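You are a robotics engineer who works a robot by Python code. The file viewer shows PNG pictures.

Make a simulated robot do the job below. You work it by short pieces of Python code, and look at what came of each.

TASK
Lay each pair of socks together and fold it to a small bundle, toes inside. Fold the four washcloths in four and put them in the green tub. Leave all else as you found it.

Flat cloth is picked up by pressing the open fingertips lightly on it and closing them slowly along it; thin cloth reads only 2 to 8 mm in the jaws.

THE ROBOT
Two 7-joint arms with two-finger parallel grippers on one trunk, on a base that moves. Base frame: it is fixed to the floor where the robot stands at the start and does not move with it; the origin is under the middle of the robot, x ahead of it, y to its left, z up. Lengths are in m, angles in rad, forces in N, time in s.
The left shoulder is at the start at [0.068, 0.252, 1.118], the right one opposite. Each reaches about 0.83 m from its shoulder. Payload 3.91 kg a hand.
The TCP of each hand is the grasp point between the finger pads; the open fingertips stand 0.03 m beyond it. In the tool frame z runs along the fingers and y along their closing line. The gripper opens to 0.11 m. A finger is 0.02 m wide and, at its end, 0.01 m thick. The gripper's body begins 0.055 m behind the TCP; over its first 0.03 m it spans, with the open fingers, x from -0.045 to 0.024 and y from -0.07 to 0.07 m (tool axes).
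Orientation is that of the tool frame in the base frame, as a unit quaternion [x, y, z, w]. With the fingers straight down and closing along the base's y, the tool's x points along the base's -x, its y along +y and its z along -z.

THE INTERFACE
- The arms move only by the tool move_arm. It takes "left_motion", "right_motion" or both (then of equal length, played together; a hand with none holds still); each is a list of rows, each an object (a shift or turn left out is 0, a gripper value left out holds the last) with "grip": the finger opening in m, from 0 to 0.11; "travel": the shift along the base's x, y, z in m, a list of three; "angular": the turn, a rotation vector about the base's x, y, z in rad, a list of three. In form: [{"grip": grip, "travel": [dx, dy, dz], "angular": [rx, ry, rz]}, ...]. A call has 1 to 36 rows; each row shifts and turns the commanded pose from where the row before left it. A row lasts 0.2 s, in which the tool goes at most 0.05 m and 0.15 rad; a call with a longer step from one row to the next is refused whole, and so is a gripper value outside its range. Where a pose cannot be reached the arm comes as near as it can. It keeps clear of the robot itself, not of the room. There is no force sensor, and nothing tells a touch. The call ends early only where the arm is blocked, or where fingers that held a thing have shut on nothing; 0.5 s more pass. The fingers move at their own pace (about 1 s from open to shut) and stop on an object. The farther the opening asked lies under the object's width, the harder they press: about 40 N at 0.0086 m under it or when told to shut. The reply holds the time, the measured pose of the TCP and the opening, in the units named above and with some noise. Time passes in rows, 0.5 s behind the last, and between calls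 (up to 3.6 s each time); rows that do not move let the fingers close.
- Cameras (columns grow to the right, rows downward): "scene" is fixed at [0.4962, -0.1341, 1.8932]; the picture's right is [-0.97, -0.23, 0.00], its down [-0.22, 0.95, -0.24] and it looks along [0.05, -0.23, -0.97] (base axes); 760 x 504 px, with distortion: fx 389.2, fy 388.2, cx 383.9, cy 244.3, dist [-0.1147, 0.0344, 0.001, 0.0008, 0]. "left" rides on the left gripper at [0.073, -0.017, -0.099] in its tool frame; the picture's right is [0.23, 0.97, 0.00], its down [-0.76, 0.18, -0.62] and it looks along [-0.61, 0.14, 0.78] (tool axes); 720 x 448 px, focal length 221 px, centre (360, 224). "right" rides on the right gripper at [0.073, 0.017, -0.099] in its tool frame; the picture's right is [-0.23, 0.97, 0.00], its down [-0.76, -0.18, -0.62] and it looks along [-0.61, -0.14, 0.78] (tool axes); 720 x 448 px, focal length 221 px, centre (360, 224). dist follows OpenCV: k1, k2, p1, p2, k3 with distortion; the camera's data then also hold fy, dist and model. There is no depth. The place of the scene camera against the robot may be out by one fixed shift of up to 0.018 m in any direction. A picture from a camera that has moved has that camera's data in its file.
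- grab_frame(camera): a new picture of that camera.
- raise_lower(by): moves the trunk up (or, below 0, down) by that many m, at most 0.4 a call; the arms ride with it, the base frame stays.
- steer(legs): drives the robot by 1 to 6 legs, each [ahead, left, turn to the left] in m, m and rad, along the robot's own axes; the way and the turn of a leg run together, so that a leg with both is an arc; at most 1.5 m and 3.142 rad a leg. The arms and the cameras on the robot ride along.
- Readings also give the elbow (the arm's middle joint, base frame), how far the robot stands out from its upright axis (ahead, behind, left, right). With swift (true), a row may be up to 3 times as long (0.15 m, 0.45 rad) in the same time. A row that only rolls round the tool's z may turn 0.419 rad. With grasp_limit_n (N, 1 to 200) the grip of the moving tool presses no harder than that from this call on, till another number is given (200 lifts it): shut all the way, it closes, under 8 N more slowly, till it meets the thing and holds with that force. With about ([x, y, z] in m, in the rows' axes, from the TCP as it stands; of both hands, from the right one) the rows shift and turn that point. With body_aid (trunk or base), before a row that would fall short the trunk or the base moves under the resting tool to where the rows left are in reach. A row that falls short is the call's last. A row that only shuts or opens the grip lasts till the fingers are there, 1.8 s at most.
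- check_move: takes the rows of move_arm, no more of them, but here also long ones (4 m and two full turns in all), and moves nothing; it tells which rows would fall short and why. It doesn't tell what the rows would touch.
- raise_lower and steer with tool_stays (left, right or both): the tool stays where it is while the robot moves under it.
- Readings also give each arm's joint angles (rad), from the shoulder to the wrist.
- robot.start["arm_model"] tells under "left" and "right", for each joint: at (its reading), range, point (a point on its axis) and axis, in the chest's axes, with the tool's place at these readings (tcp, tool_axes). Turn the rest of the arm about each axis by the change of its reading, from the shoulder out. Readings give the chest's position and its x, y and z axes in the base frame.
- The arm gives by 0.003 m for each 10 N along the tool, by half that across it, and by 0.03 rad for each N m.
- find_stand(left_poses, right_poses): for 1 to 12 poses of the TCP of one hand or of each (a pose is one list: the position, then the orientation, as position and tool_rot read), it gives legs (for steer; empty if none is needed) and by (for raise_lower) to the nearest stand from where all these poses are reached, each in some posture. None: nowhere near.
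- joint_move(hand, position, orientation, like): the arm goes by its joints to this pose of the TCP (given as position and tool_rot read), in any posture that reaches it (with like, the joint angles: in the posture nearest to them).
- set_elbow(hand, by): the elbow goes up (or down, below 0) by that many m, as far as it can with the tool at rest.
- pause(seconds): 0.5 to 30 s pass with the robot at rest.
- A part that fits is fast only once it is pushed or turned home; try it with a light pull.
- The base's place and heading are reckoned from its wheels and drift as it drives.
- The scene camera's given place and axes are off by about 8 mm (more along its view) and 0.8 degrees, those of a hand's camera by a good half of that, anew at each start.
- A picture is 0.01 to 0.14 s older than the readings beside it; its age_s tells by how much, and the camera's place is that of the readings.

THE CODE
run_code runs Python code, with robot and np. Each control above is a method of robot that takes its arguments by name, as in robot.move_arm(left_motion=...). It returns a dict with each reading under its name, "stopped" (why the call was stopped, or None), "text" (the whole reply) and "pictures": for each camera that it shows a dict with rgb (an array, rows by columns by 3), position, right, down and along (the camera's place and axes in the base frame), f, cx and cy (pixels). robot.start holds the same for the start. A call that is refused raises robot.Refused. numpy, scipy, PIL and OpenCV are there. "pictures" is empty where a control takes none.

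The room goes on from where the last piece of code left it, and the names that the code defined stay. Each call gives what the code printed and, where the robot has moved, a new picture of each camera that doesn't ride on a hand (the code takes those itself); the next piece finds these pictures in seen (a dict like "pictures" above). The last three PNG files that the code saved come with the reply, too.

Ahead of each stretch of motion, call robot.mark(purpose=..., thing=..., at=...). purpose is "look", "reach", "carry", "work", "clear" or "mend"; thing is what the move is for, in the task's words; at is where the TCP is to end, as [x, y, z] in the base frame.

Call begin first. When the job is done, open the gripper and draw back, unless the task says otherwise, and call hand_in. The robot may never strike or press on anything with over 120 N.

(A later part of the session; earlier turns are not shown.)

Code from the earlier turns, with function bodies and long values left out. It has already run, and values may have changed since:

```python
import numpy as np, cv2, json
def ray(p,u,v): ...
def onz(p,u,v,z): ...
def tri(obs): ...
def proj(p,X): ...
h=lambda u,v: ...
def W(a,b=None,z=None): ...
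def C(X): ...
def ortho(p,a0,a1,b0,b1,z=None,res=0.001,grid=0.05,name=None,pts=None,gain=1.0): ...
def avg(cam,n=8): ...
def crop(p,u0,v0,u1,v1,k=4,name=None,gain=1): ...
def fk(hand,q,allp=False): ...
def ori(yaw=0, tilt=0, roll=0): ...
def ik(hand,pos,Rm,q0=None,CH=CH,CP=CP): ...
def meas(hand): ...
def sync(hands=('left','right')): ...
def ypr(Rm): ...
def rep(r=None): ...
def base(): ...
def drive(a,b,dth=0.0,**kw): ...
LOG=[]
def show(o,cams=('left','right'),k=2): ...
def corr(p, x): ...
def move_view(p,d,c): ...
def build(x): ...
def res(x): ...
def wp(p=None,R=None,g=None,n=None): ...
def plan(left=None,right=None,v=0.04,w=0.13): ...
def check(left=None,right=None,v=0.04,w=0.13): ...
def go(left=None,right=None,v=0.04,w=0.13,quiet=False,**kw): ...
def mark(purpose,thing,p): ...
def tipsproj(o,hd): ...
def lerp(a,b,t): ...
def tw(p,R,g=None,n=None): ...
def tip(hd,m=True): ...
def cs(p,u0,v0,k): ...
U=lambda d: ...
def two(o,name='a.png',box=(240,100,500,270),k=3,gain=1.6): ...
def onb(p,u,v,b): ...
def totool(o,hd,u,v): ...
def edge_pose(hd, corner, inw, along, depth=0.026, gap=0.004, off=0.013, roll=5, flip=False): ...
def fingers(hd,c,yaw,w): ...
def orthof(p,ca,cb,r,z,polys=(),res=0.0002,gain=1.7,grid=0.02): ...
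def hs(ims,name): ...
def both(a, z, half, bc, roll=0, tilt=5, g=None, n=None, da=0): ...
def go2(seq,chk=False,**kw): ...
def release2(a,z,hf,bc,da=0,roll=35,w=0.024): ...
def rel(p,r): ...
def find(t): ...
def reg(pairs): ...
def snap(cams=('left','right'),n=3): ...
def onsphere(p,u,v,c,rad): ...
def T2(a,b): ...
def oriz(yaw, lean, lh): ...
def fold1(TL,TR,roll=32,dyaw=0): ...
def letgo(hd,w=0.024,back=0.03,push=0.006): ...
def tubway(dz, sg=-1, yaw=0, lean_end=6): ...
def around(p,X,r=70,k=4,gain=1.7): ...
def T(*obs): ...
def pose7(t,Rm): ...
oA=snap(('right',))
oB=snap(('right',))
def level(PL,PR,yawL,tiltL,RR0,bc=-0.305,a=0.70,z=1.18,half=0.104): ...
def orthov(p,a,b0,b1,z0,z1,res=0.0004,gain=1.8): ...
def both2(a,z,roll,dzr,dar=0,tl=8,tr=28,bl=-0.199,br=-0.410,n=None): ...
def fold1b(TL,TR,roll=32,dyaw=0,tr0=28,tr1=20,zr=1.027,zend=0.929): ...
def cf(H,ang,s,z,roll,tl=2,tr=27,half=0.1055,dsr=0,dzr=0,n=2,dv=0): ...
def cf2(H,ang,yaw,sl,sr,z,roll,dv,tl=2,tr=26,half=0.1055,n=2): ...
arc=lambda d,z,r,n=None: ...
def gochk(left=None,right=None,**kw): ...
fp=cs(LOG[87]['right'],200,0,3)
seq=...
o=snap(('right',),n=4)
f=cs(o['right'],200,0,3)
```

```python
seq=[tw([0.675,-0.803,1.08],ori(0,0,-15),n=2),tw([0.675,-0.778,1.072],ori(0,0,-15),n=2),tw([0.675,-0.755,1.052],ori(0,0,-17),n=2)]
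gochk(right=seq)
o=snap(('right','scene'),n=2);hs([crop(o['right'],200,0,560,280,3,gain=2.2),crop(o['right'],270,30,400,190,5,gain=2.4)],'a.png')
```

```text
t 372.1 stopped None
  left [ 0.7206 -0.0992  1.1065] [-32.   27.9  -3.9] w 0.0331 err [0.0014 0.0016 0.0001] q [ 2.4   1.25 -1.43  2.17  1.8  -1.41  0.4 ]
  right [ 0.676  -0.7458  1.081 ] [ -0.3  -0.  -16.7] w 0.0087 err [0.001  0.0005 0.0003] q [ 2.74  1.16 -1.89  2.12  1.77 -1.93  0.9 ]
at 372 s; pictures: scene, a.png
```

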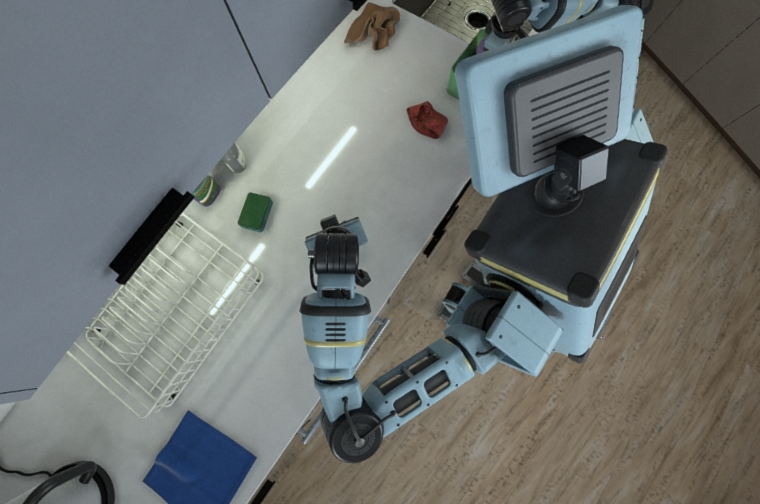

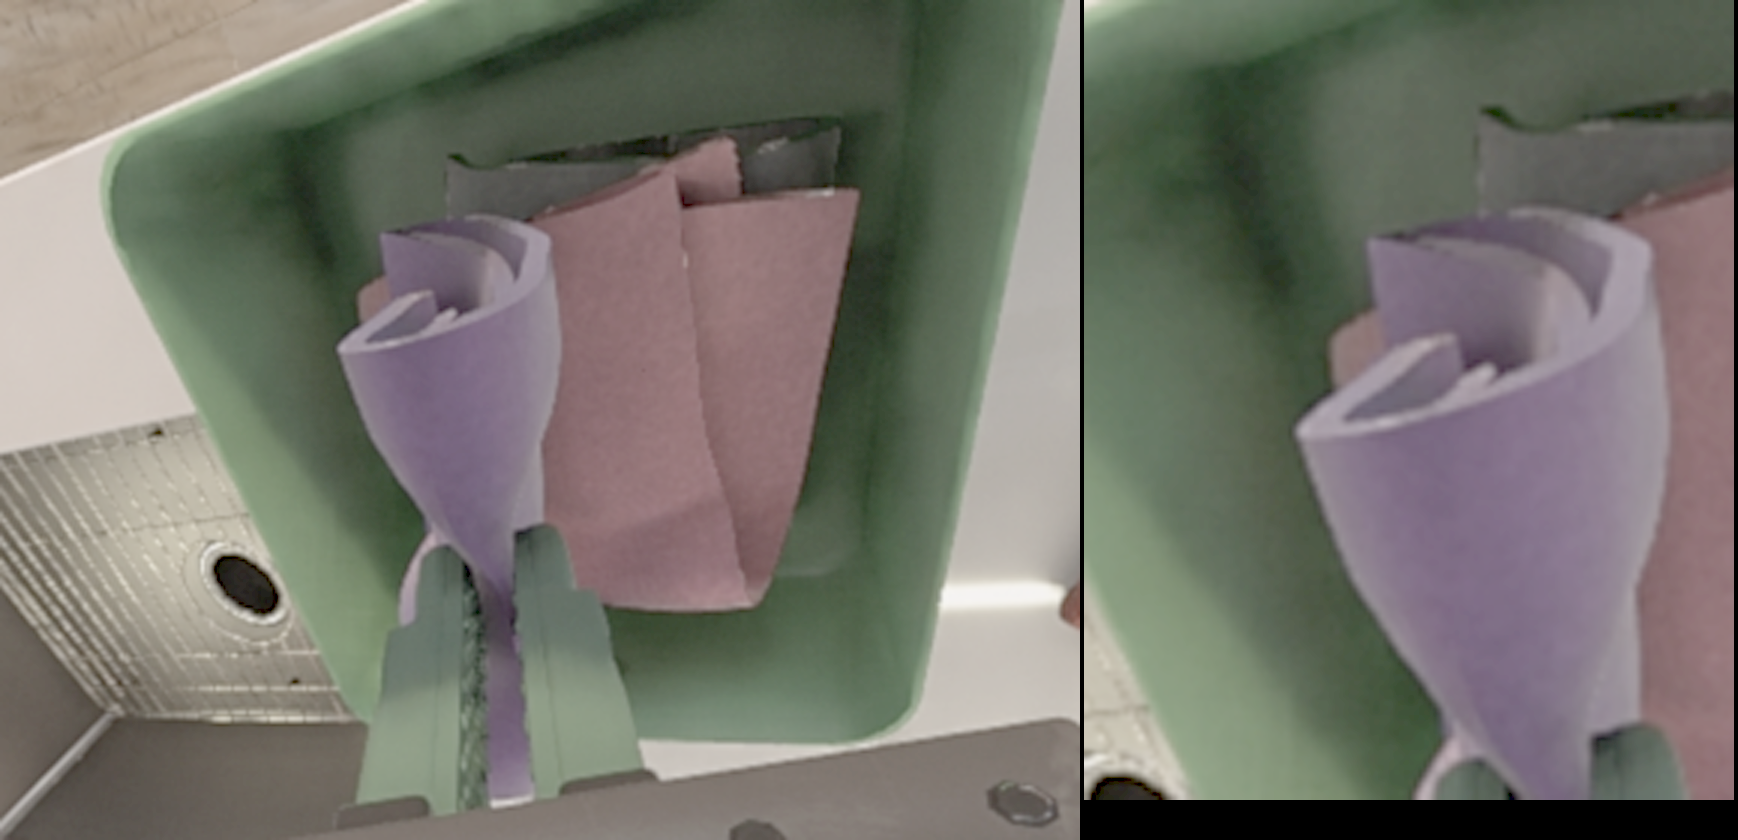

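```python
f=cs(o['right'],200,0,3)
for u,v in[(383,235),(432,293),(455,312),(340,350),(550,240),(400,610)]:
    print((u,v),[np.round(C(onz(*f(u,v),z)),3).tolist() for z in(0.955,0.97,1.0,1.03)])
o=snap(('right',),n=6);crop(o['right'],300,60,400,160,10,'a.png',gain=2.6);None
```

```text
(383, 235) [[0.616, -0.804, 0.955], [0.615, -0.797, 0.97], [0.613, -0.783, 1.0], [0.611, -0.769, 1.03]]
(432, 293) [[0.633, -0.793, 0.955], [0.631, -0.787, 0.97], [0.627, -0.775, 1.0], [0.622, -0.762, 1.03]]
(455, 312) [[0.64, -0.787, 0.955], [0.637, -0.782, 0.97], [0.632, -0.77, 1.0], [0.627, -0.758, 1.03]]
(340, 350) [[0.643, -0.831, 0.955], [0.641, -0.822, 0.97], [0.635, -0.805, 1.0], [0.629, -0.787, 1.03]]
(550, 240) [[0.627, -0.755, 0.955], [0.626, -0.751, 0.97], [0.622, -0.744, 1.0], [0.619, -0.737, 1.03]]
(400, 610) [[0.751, -0.847, 0.955], [0.74, -0.837, 0.97], [0.72, -0.817, 1.0], [0.699, -0.797, 1.03]]
at 372 s; pictures: a.png
```

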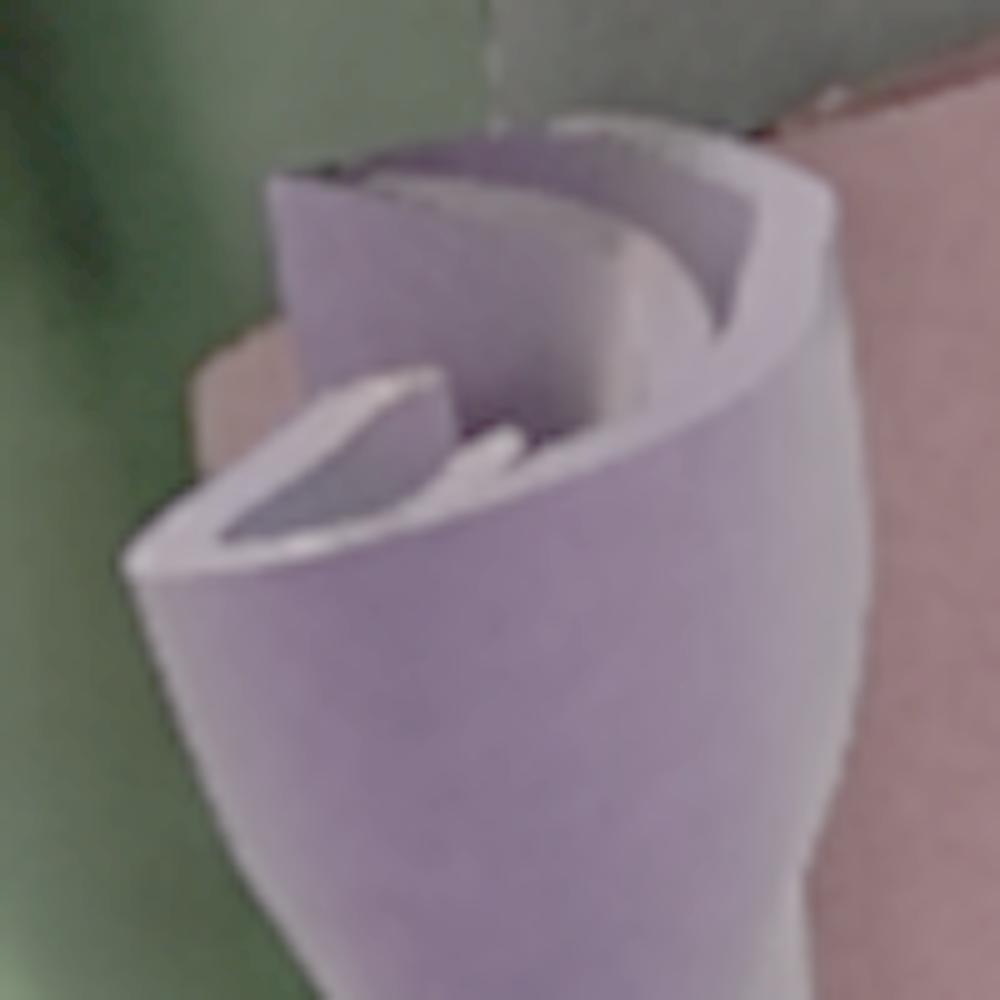

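```python
seq=[tw([0.676,-0.735,1.036],ori(0,0,-19),n=2),tw([0.677,-0.718,1.012],ori(0,0,-17),n=2),tw([0.677,-0.708,0.991],ori(0,0,-12),n=2)]
gochk(right=seq)
o=snap(('right',),n=2);hs([crop(o['right'],180,0,540,280,3,gain=2.2),ortho(o['right'],0.56,0.80,-0.87,-0.65,z=0.97,res=0.0003,grid=0.02,gain=2.2)],'a.png')
```

```text
t 374.0 stopped None
  left [ 0.7206 -0.099   1.1064] [-32.   27.9  -3.9] w 0.0331 err [ 0.0014  0.0018 -0.    ] q [ 2.4   1.25 -1.43  2.17  1.8  -1.42  0.4 ]
  right [ 0.6779 -0.7016  1.021 ] [ -0.2  -0.  -12.4] w 0.0087 err [0.0009 0.0002 0.0007] q [ 2.63  1.11 -1.93  2.2   1.75 -1.74  1.03]
at 374 s; pictures: scene, a.png
```

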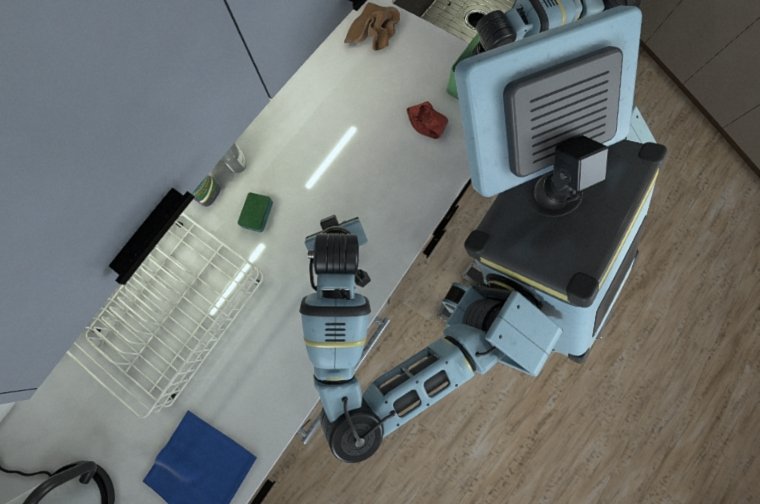

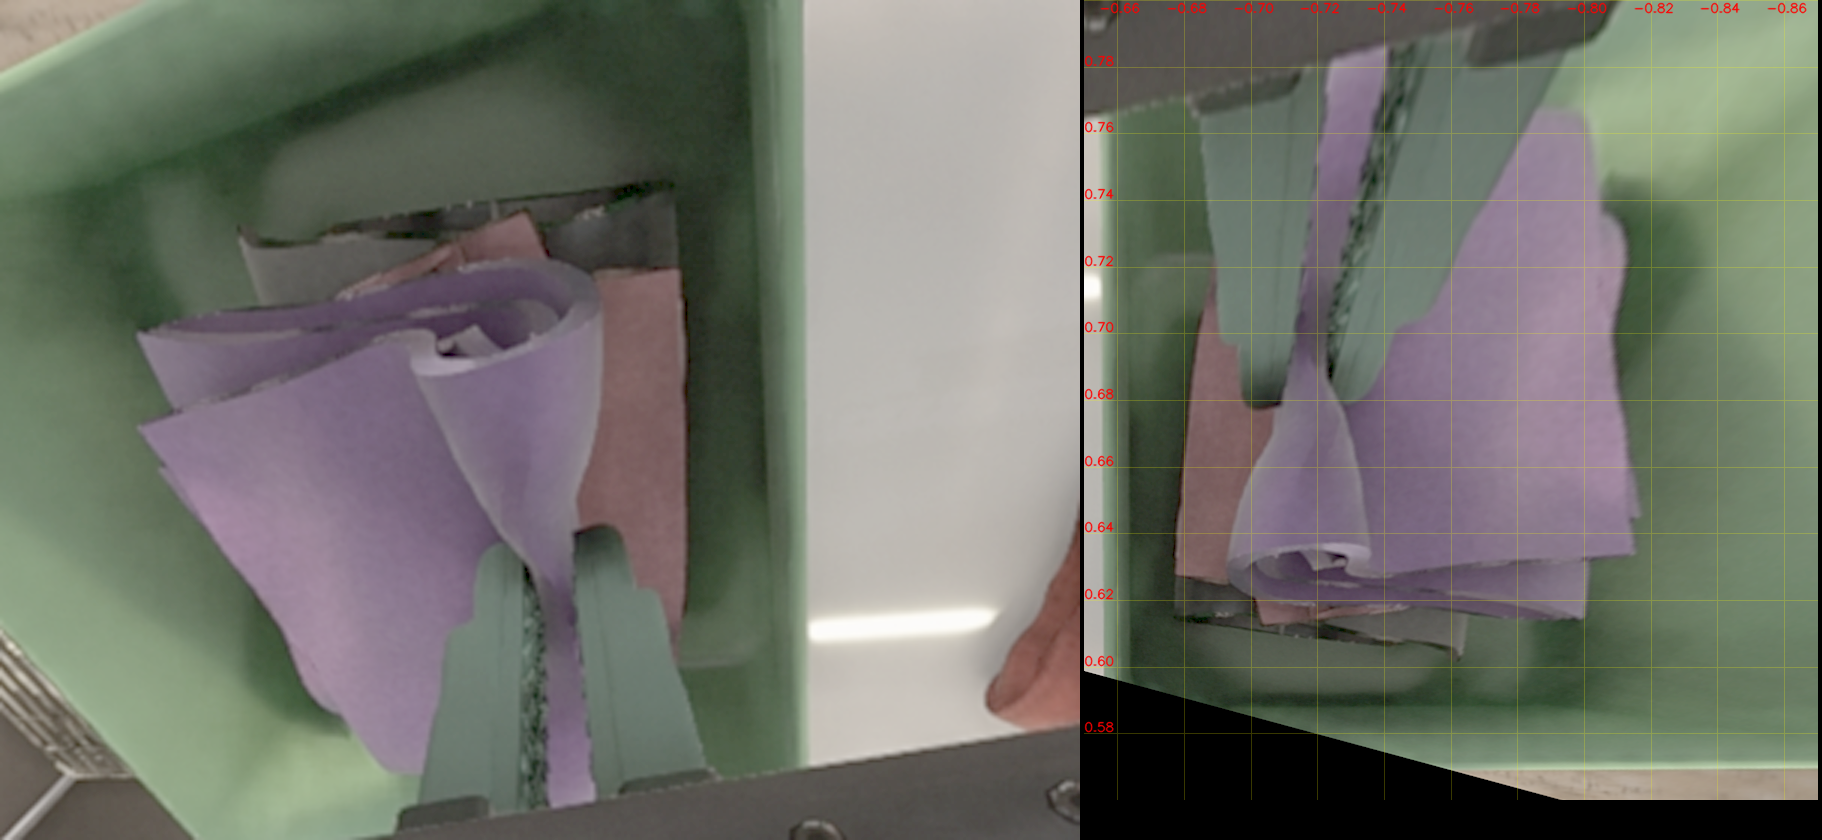

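```python
mark('clear','purple washcloth',[0.70,-0.72,1.12])
gochk(right=[tw([0.677,-0.703,0.983],ori(0,0,-8),n=2),tw([0.677,-0.705,0.984],ori(0,0,-4),0.030,n=3),tw([0.677,-0.70,1.012],ori(0,0,-2),n=2),tw([0.68,-0.70,1.06],ori(0,0,0),n=2),tw([0.70,-0.71,1.095],ori(0,4,0),n=2)])
o=snap(('right',));hs([crop(o['right'],160,0,480,280,3,gain=2.2),ortho(o['right'],0.56,0.80,-0.87,-0.63,z=0.975,res=0.0003,grid=0.02,gain=2.2)],'a.png')
```

```text
t 376.9 stopped None
  left [ 0.7207 -0.0991  1.1063] [-32.   27.9  -3.9] w 0.0331 err [ 0.0015  0.0016 -0.0001] q [ 2.4   1.25 -1.43  2.17  1.8  -1.41  0.4 ]
  right [ 0.699  -0.7102  1.1253] [-0.1  3.8  0. ] w 0.0298 err [ 0.0011 -0.0002  0.0004] q [ 2.71  1.15 -1.73  1.98  1.94 -1.82  0.86]
at 377 s; pictures: scene, a.png
```

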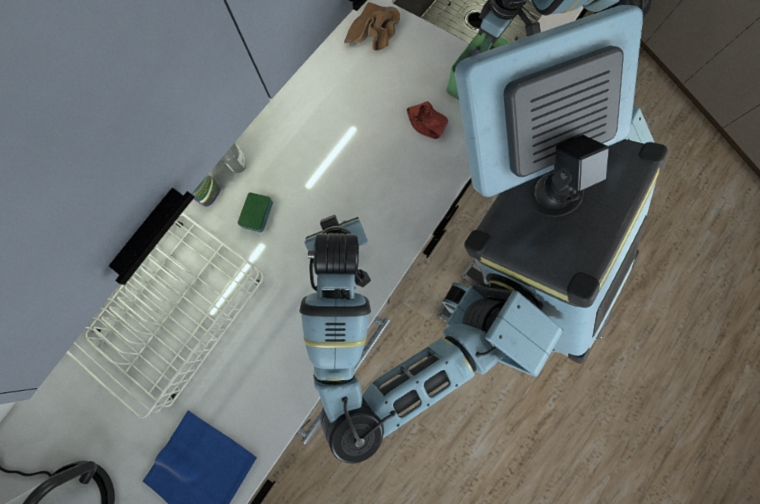

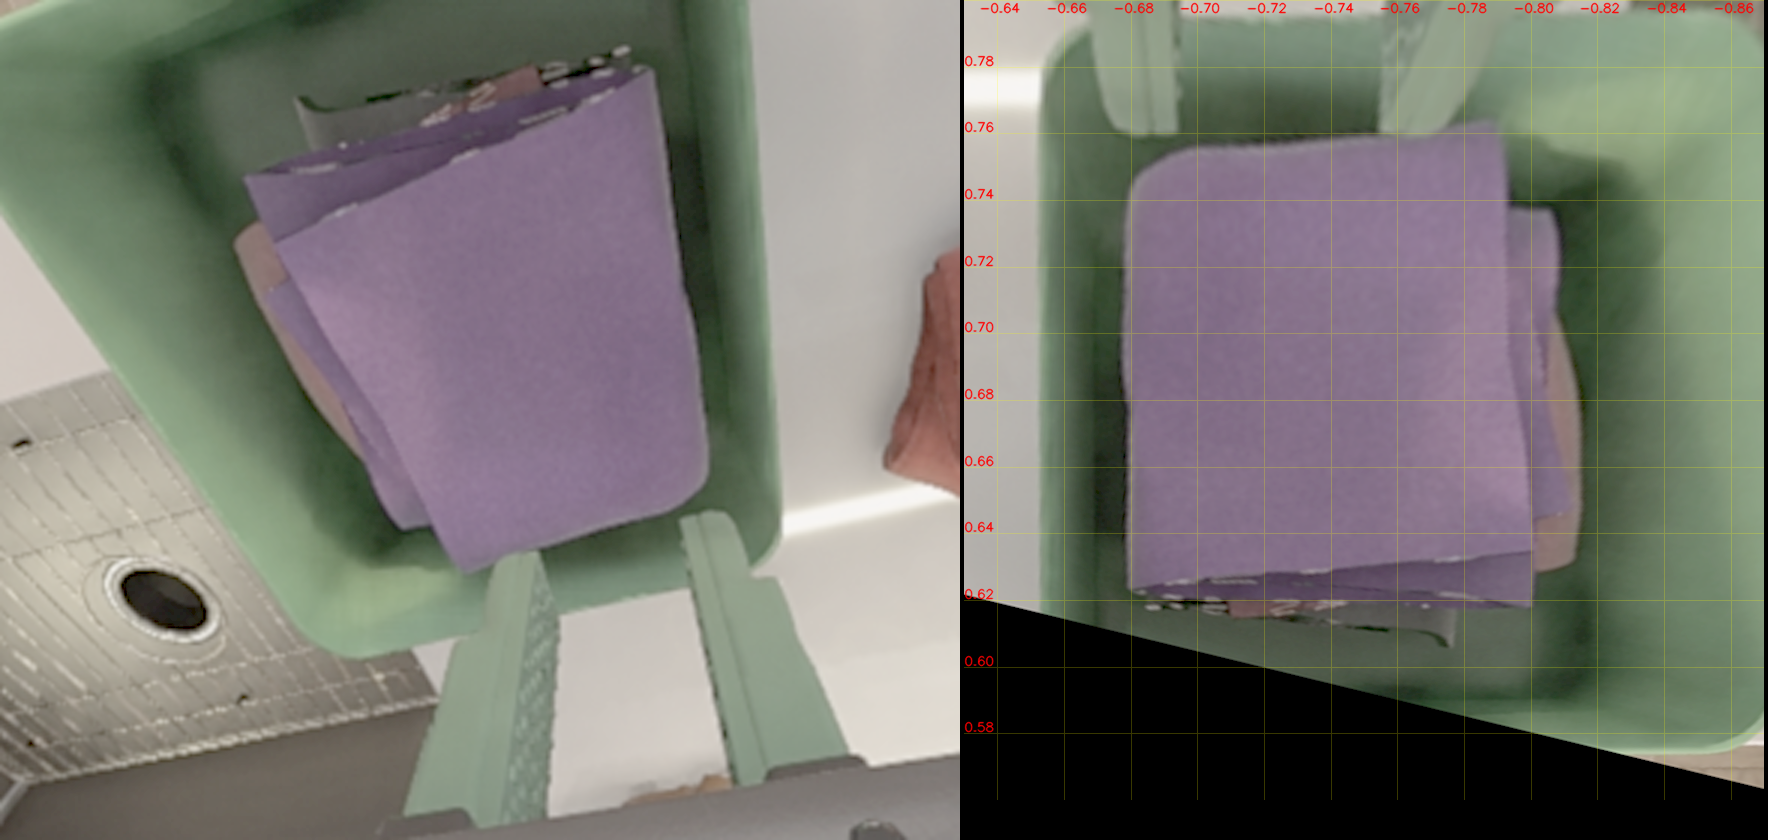

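```python
os_=snap(('scene',),n=8)
hs([crop(oA['right'],175,120,355,230,8,gain=2)],'a.png')
hs([crop(oB['right'],0,110,190,235,5,gain=2),crop(os_['scene'],338,0,408,58,12,gain=2)],'b.png')
ims=[]
for i,c_ in[(59,'right'),(60,'right'),(72,'right'),(78,'left')]:
    im,uv=around(LOG[i][c_],[1.06,-0.72,0.93],45,5,2);ims.append(im);print(i,uv,np.round(C(LOG[i][c_]['position']),2))
hs(ims,'c.png');print(C(oA['right']['position']),C(oB['right']['position']))
```

```text
59 (136, 227) [ 0.84 -0.37  1.08]
60 (103, 285) [ 0.89 -0.36  1.02]
72 (0, 0) [ 0.82 -0.51  1.16]
78 (107, 167) [ 0.69 -0.17  1.08]
[ 0.8487 -0.5696  1.1267] [ 0.9818 -0.4448  1.0492]
at 377 s; pictures: a.png, b.png, c.png
```

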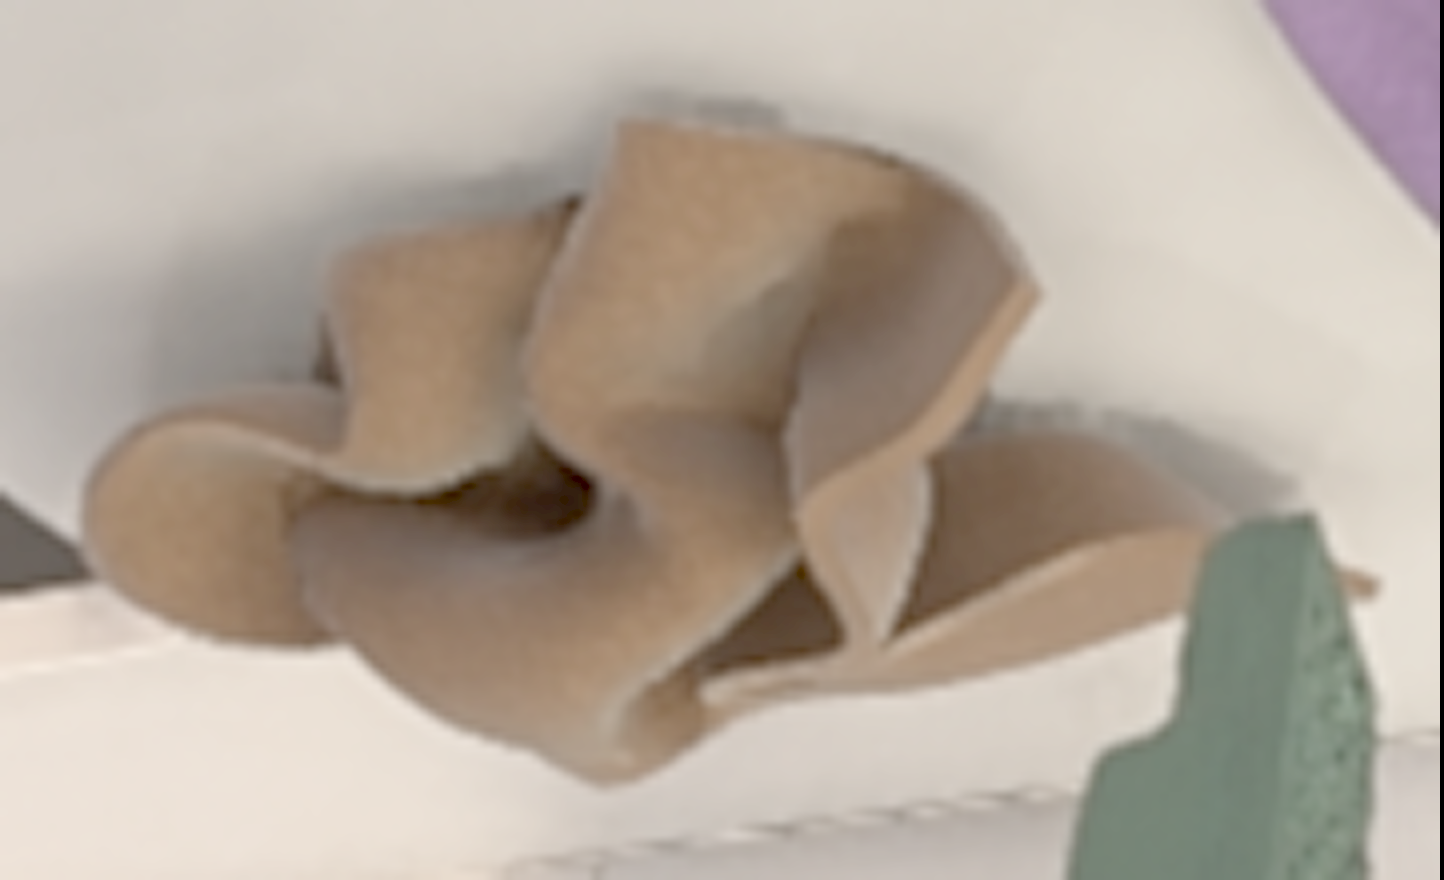

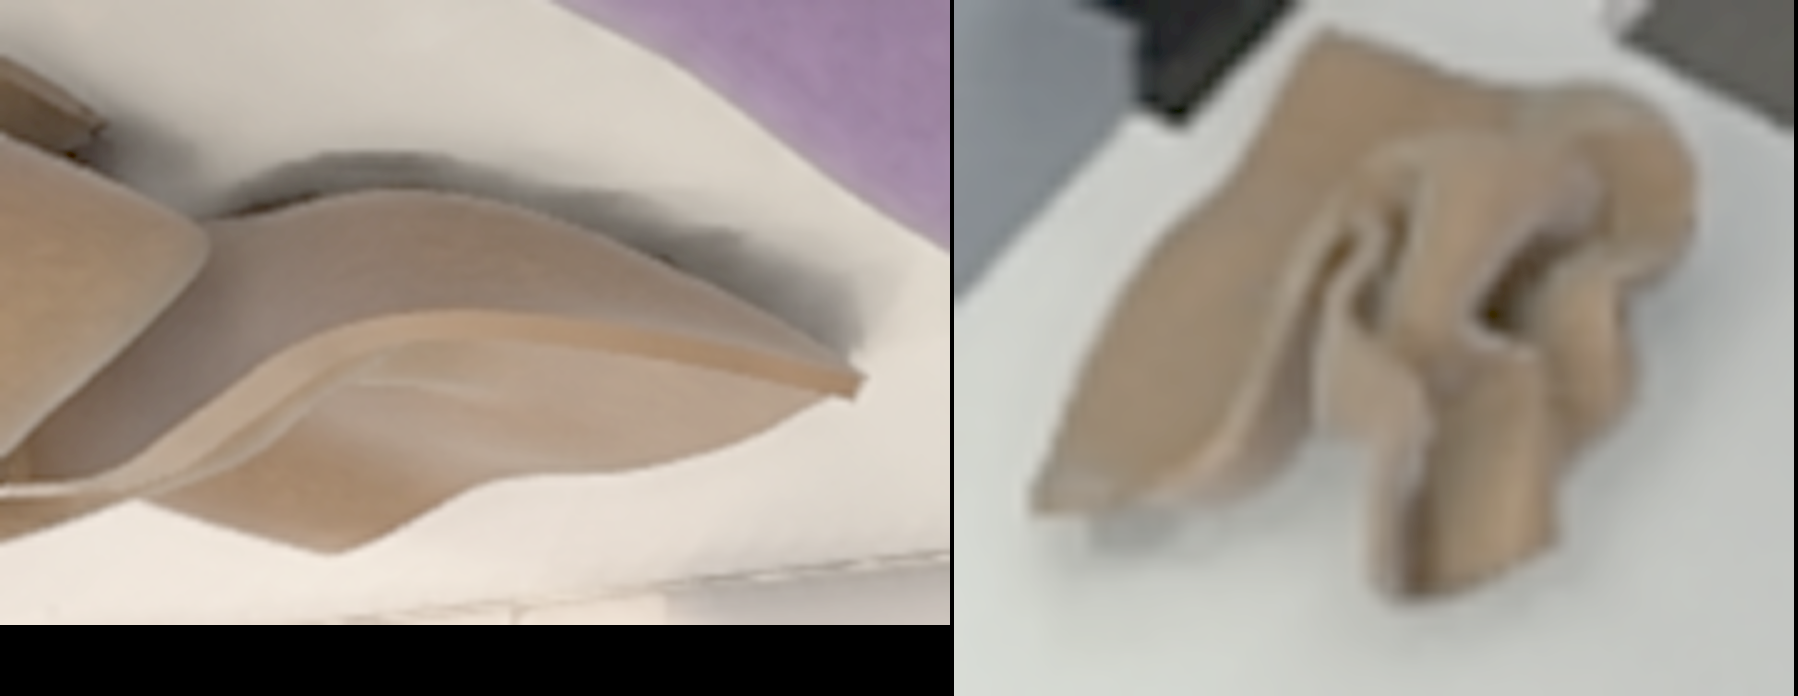

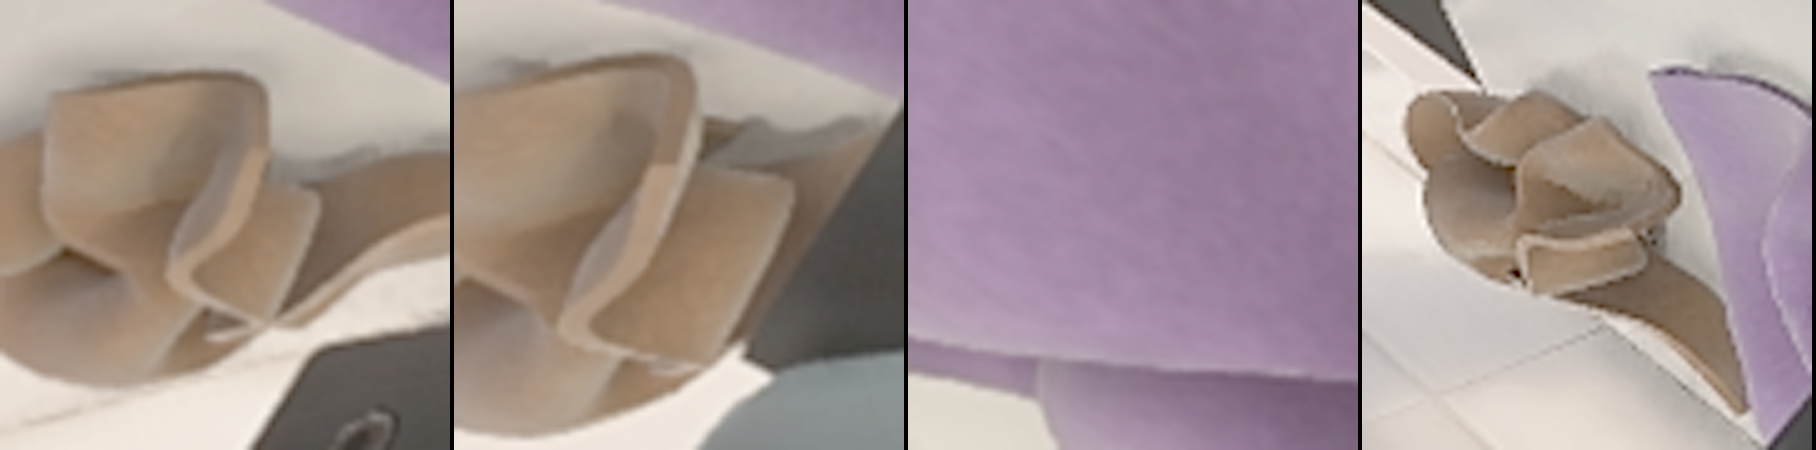

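```python
fA=cs(oA['right'],175,120,8);f59=cs(LOG[59]['right'],136,227,5);f60=cs(LOG[60]['right'],103,285,5);fS=cs(os_['scene'],338,0,12)
print('corner',T(fA(1035,287),f59(257,152),f60(211,168)),T(fA(1035,287),f59(257,152),fS(1405-954,597)))
print('top bend',T(fA(812,510),f59(178,272),f60(575-454,325)))
print('mid top',T(fA(925,445),f59(222,228)))
print('base',T(fA(860,148),f59(215,75),f60(640-454,62)))
print('near fold',T(fA(622,122),f59(52,97)),T(fA(622,122),fS(1555-954,545)))
print('ridge2 bottom',T(fA(928,462),f59(318,197),f60(790-454,185)))
hs([ortho(os_['scene'],0.97,1.11,-0.76,-0.62,z=0.94,res=0.0002,grid=0.02,gain=1.8),ortho(oA['right'],0.97,1.11,-0.76,-0.62,z=0.94,res=0.0002,grid=0.02,gain=1.8)],'a.png')
```

```text
corner (array([ 1.0209, -0.6517,  0.9378]), [0.0024, 0.0018, 0.0016]) (array([ 1.0138, -0.6474,  0.9427]), [0.0042, 0.0024, 0.0047])
top bend (array([ 1.0348, -0.6902,  0.9583]), [0.0029, 0.002, 0.0011])
mid top (array([ 1.0308, -0.6713,  0.9532]), [0.003, 0.003])
base (array([ 1.0191, -0.6788,  0.9081]), [0.0002, 0.0004, 0.0002])
near fold (array([ 0.9985, -0.7029,  0.918 ]), [0.0015, 0.0015]) (array([ 1.0028, -0.705 ,  0.9133]), [0.001, 0.001])
ridge2 bottom (array([ 1.0646, -0.6891,  0.9262]), [0.0025, 0.0014, 0.0018])
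at 377 s; pictures: a.png
```

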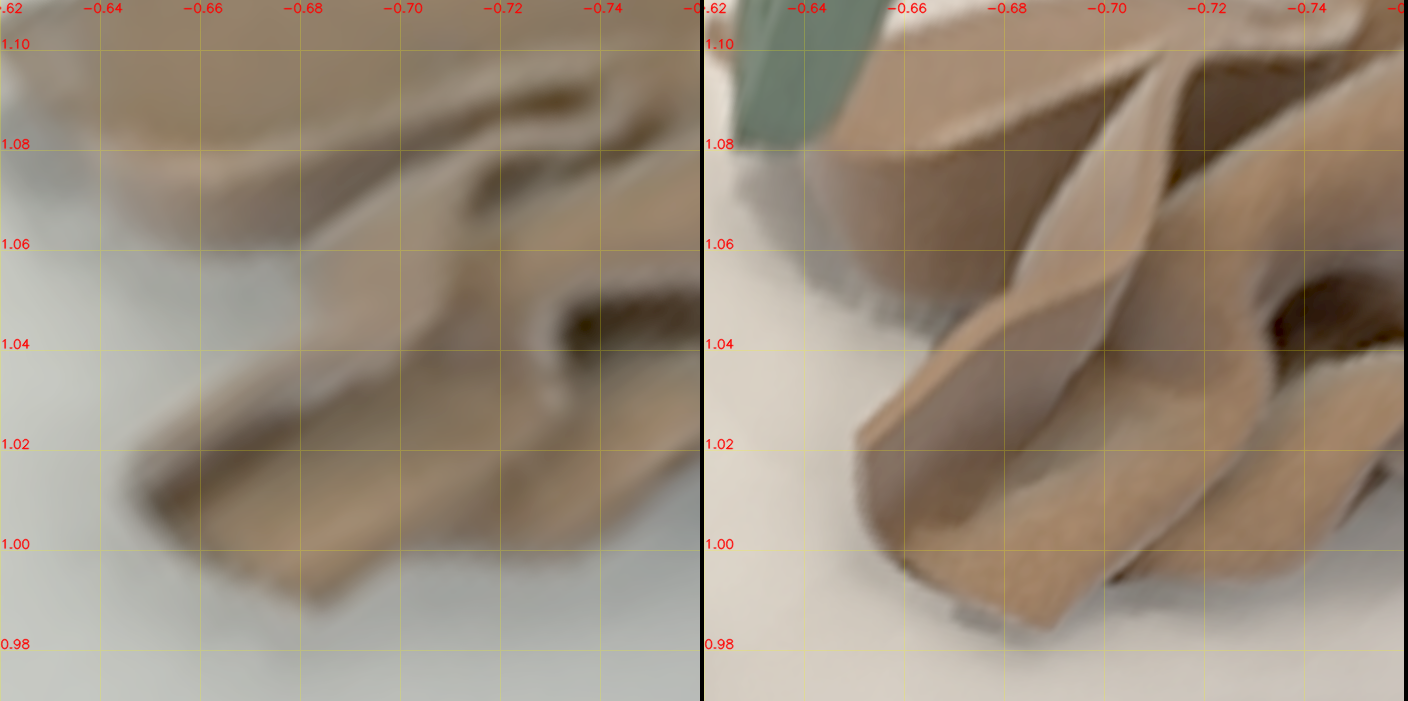

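```python
RB=ori(-58,24,6);cB=np.array([1.0245,-0.6605,0.930])
mark('reach','brown washcloth',cB-0.03*RB[:,2])
seq=[tw([0.80,-0.69,1.07],ori(-15,10,3),0.030),tw([0.93,-0.655,1.025],ori(-42,19,5)),tw(cB-0.055*RB[:,2],RB,n=3)]
check(right=seq+[tw(cB,RB)])
gochk(right=seq)
o=snap(('right','scene'));crop(o['right'],270,90,450,250,6,'a.png',gain=2)
hs([orthof(o['right'],1.025,-0.665,0.06,0.94,fingers('right',cB[:2],-58,0.03))],'b.png')
```

```text
12 rows: every row is in reach
t 379.3 stopped None
  left [ 0.7206 -0.0992  1.1066] [-32.   27.9  -3.9] w 0.0331 err [0.0014 0.0016 0.0002] q [ 2.4   1.25 -1.43  2.17  1.8  -1.42  0.4 ]
  right [ 0.9996 -0.6359  1.0081] [-58.   24.    5.7] w 0.0298 err [0.0008 0.0002 0.0009] q [ 2.31  0.34 -1.91  0.9   1.49 -1.41  1.56]
at 379 s; pictures: scene, a.png, b.png
```

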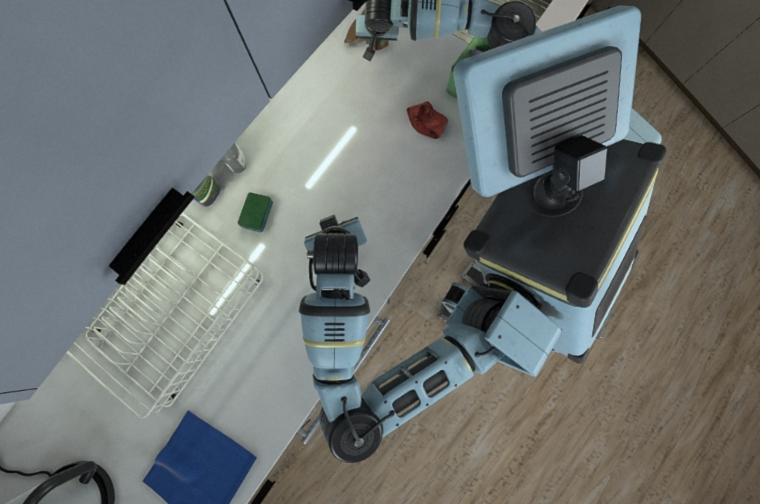

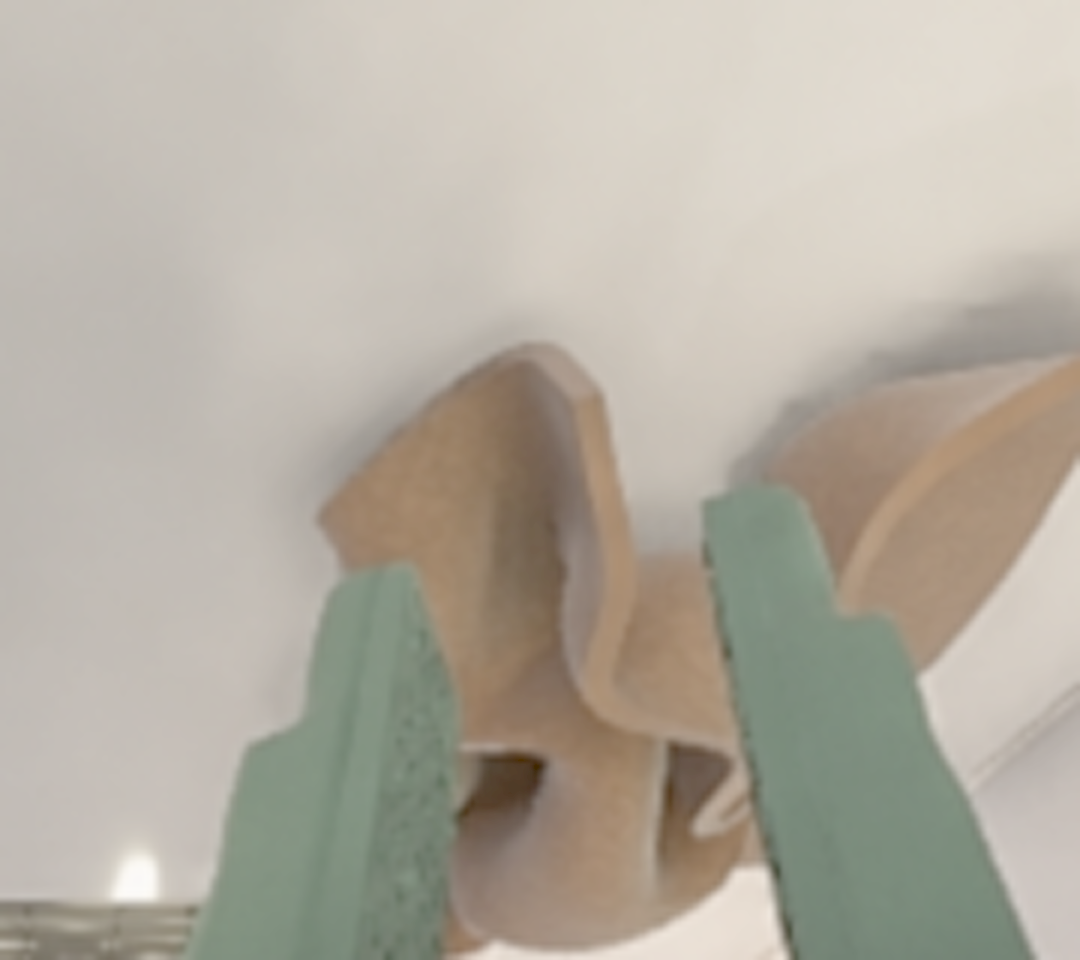

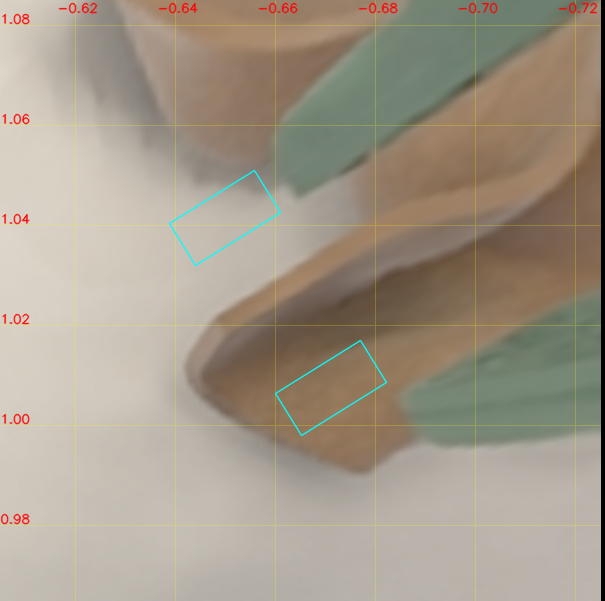

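```python
fN=cs(o['right'],270,90,6)
K,e=T(fN(588,397),fA(1035,287));print(K,e,T(fN(588,397),f59(257,152)),T(fN(588,397),fA(1035,287),f59(257,152),f60(211,168)))
fd=RB[:,2];fw=-RB[:,0];lf=RB[:,1];print(fd,fw,lf)
Tg=K+0.016*fd+0.011*fw;print(Tg)
```

```text
[ 1.0208 -0.65    0.9401] [0.0008, 0.0008] (array([ 1.0196, -0.6506,  0.9389]), [0.0013, 0.0013]) (array([ 1.021 , -0.6515,  0.9378]), [0.0006, 0.0022, 0.002, 0.0016])
[ 0.303  -0.2877 -0.9085] [ 0.4841 -0.7747  0.4067] [0.8209 0.5631 0.0955]
[ 1.031  -0.6631  0.93  ]
at 379 s; pictures: none, as the robot has not moved
```

```python
Tg=np.array([1.029,-0.664,0.930])
gochk(right=[tw(Tg-0.025*fd,RB,0.026,n=2),tw(Tg,RB,n=2),wp(g=0.0,n=4),wp(n=2)])
o=snap(('right',),n=2);crop(o['right'],270,90,450,250,6,'a.png',gain=2);None
```

```text
t 382.1 stopped None
  left [ 0.7205 -0.0991  1.1064] [-32.   27.9  -3.9] w 0.0331 err [ 0.0014  0.0017 -0.    ] q [ 2.4   1.25 -1.43  2.17  1.8  -1.41  0.4 ]
  right [ 1.0207 -0.6552  0.9578] [-58.   24.    5.9] w 0.0027 err [0.0008 0.0002 0.0005] q [ 2.19  0.3  -1.89  0.74  1.46 -1.32  1.47]
at 382 s; pictures: scene, a.png
```

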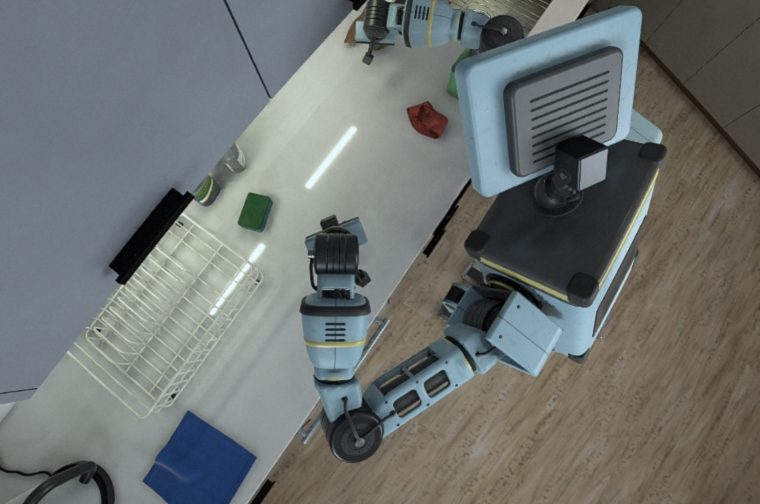

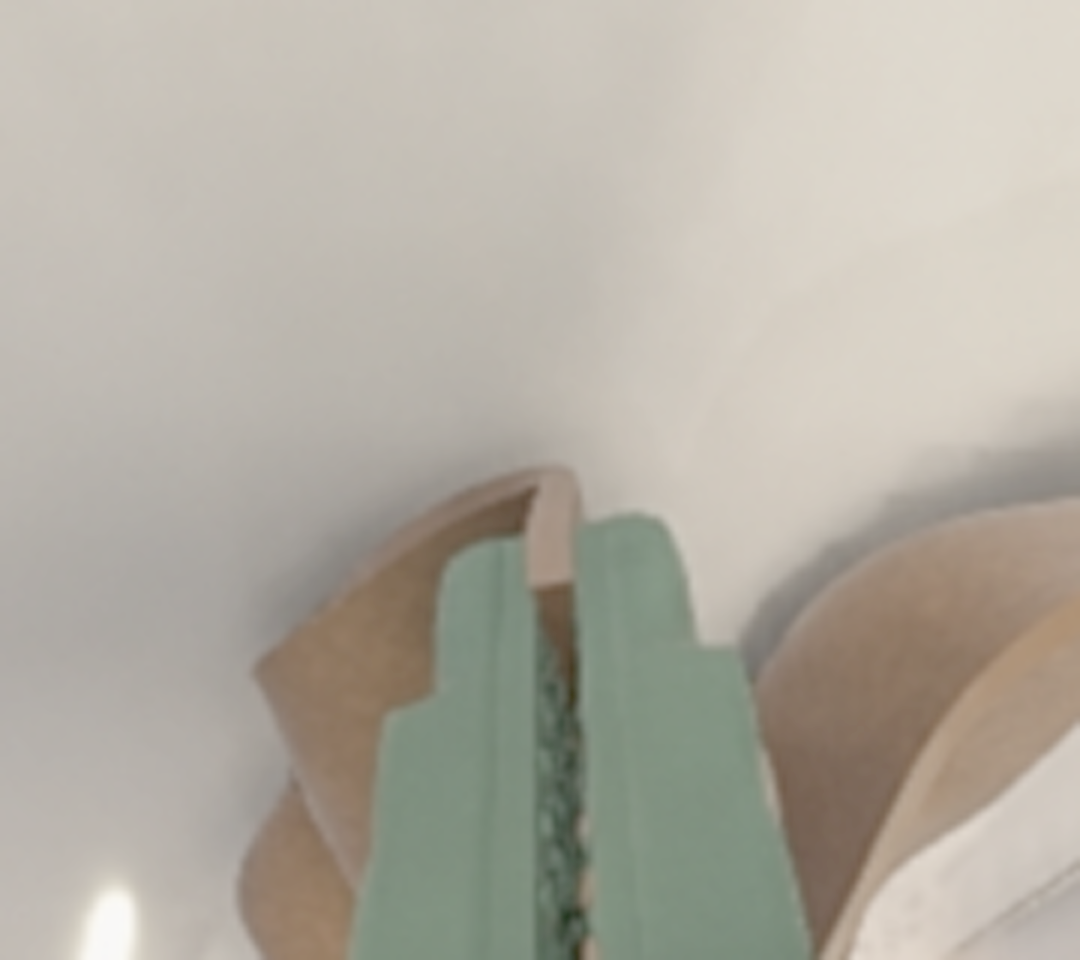

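```python
mark('carry','brown washcloth',[0.792,-0.384,1.299])
Rw=[tw([1.02,-0.645,0.98],ori(-54,22,8),n=2),tw([1.0,-0.56,1.045],oriz(-35,26,-15)),tw([0.975,-0.46,1.09],oriz(-10,30,0)),tw([0.915,-0.405,1.135],oriz(15,32,12)),tw([0.835,-0.385,1.20],oriz(45,27,22)),tw([0.80,-0.38,1.27],oriz(72,17,25),n=4)]
Lw=[wp(),wp(),wp(),wp(),tw([0.735,-0.15,1.068],ori(-40,42,-2)),tw([0.74,-0.19,1.055],ori(-48,56,0),0.03)]
gochk(Lw,Rw);robot.pause(seconds=1.5)
o=snap(('scene','left','right'),n=1);o=snap(('scene','left','right'),n=2)
hs([crop(o['scene'],340,55,440,185,7,gain=1.8),crop(o['left'],220,100,350,260,5,gain=2.2),crop(o['right'],270,25,450,235,2,gain=2)],'a.png')
```

```text
t 387.6 stopped None
  left [ 0.7245 -0.1712  1.0719] [-48.1  56.1   0.1] w 0.03 err [0.0011 0.0003 0.0001] q [ 2.16  1.35 -1.45  2.4   1.47 -0.75  0.33]
  right [ 0.7933 -0.3837  1.2988] [ 73.   11.5 -12.4] w 0.0027 err [ 0.0012 -0.      0.0001] q [ 2.73  0.13 -1.45  1.09  1.92 -1.8  -0.19]
at 394 s; pictures: scene, a.png
```

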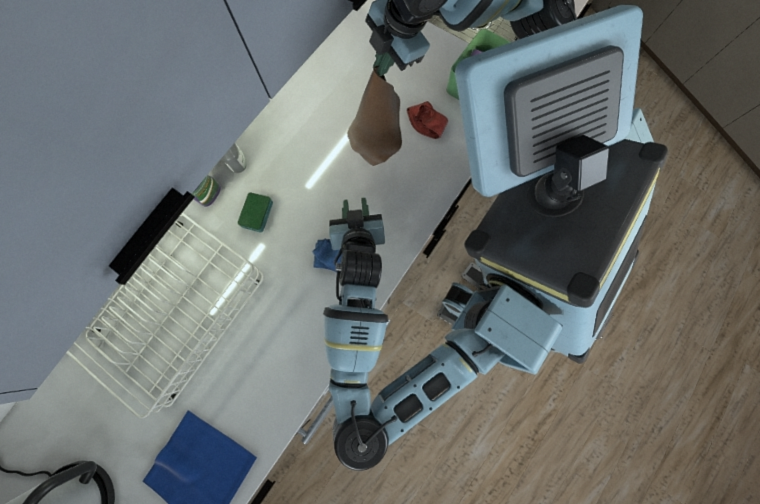

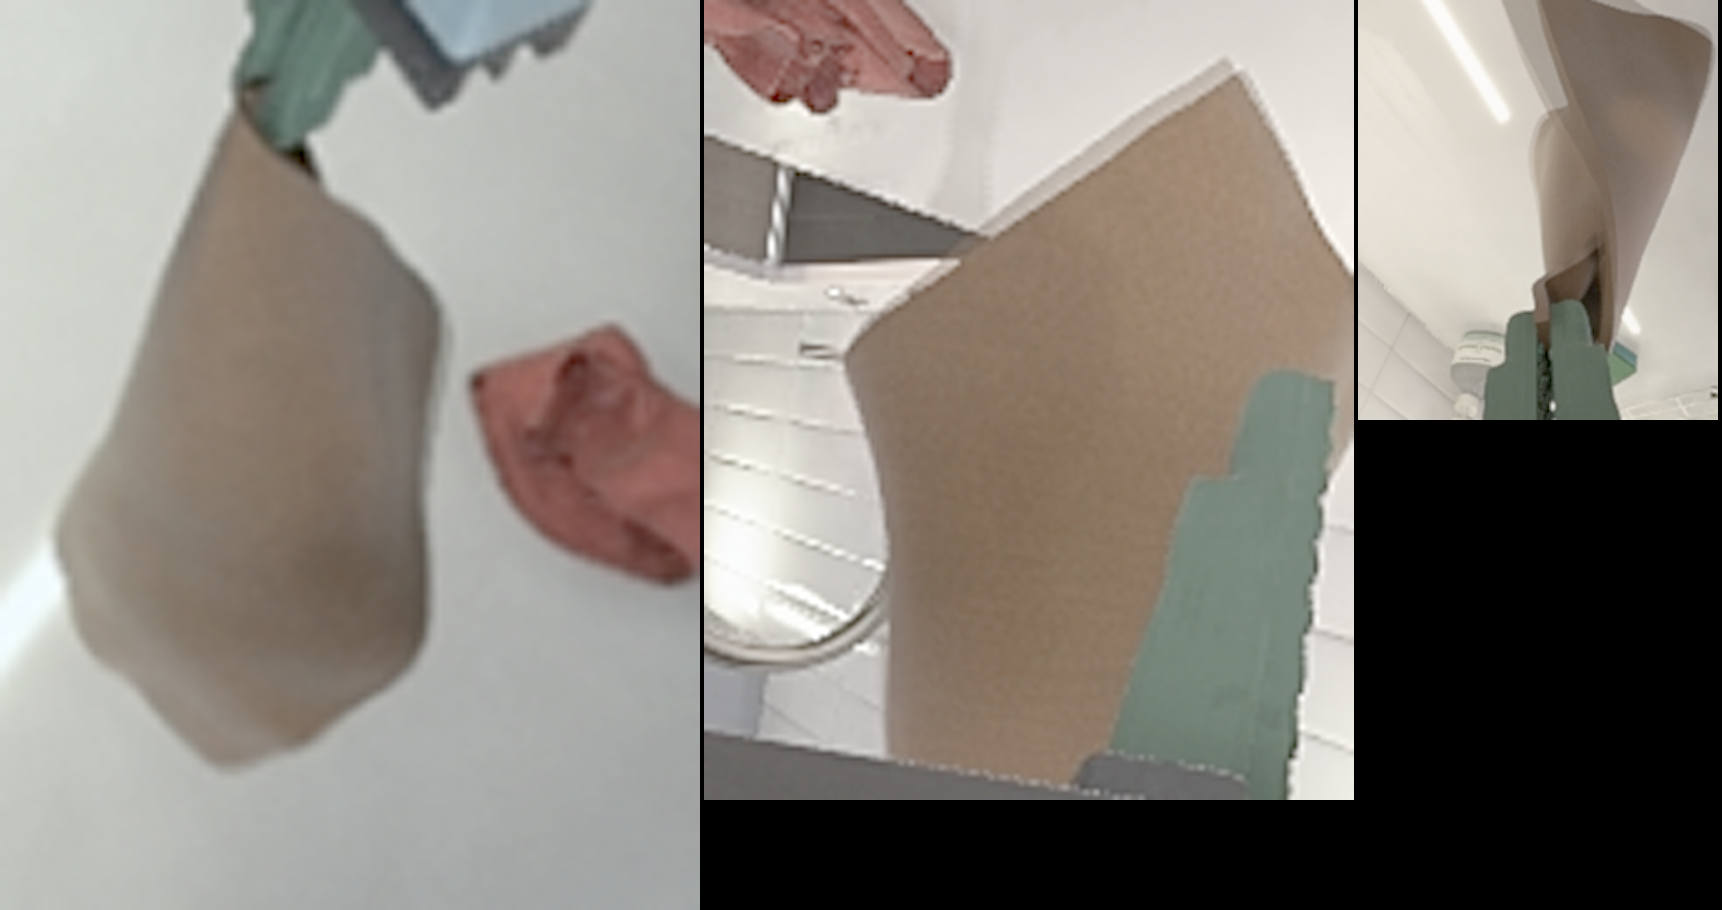

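```python
o=snap(('scene','left','right'),n=1)
hs([crop(o['right'],290,0,480,230,4,gain=2.2),crop(o['left'],220,90,400,260,5,gain=2.2)],'a.png');show(o,('right',))
```

```text
at 395 s; pictures: a.png, r.png
```

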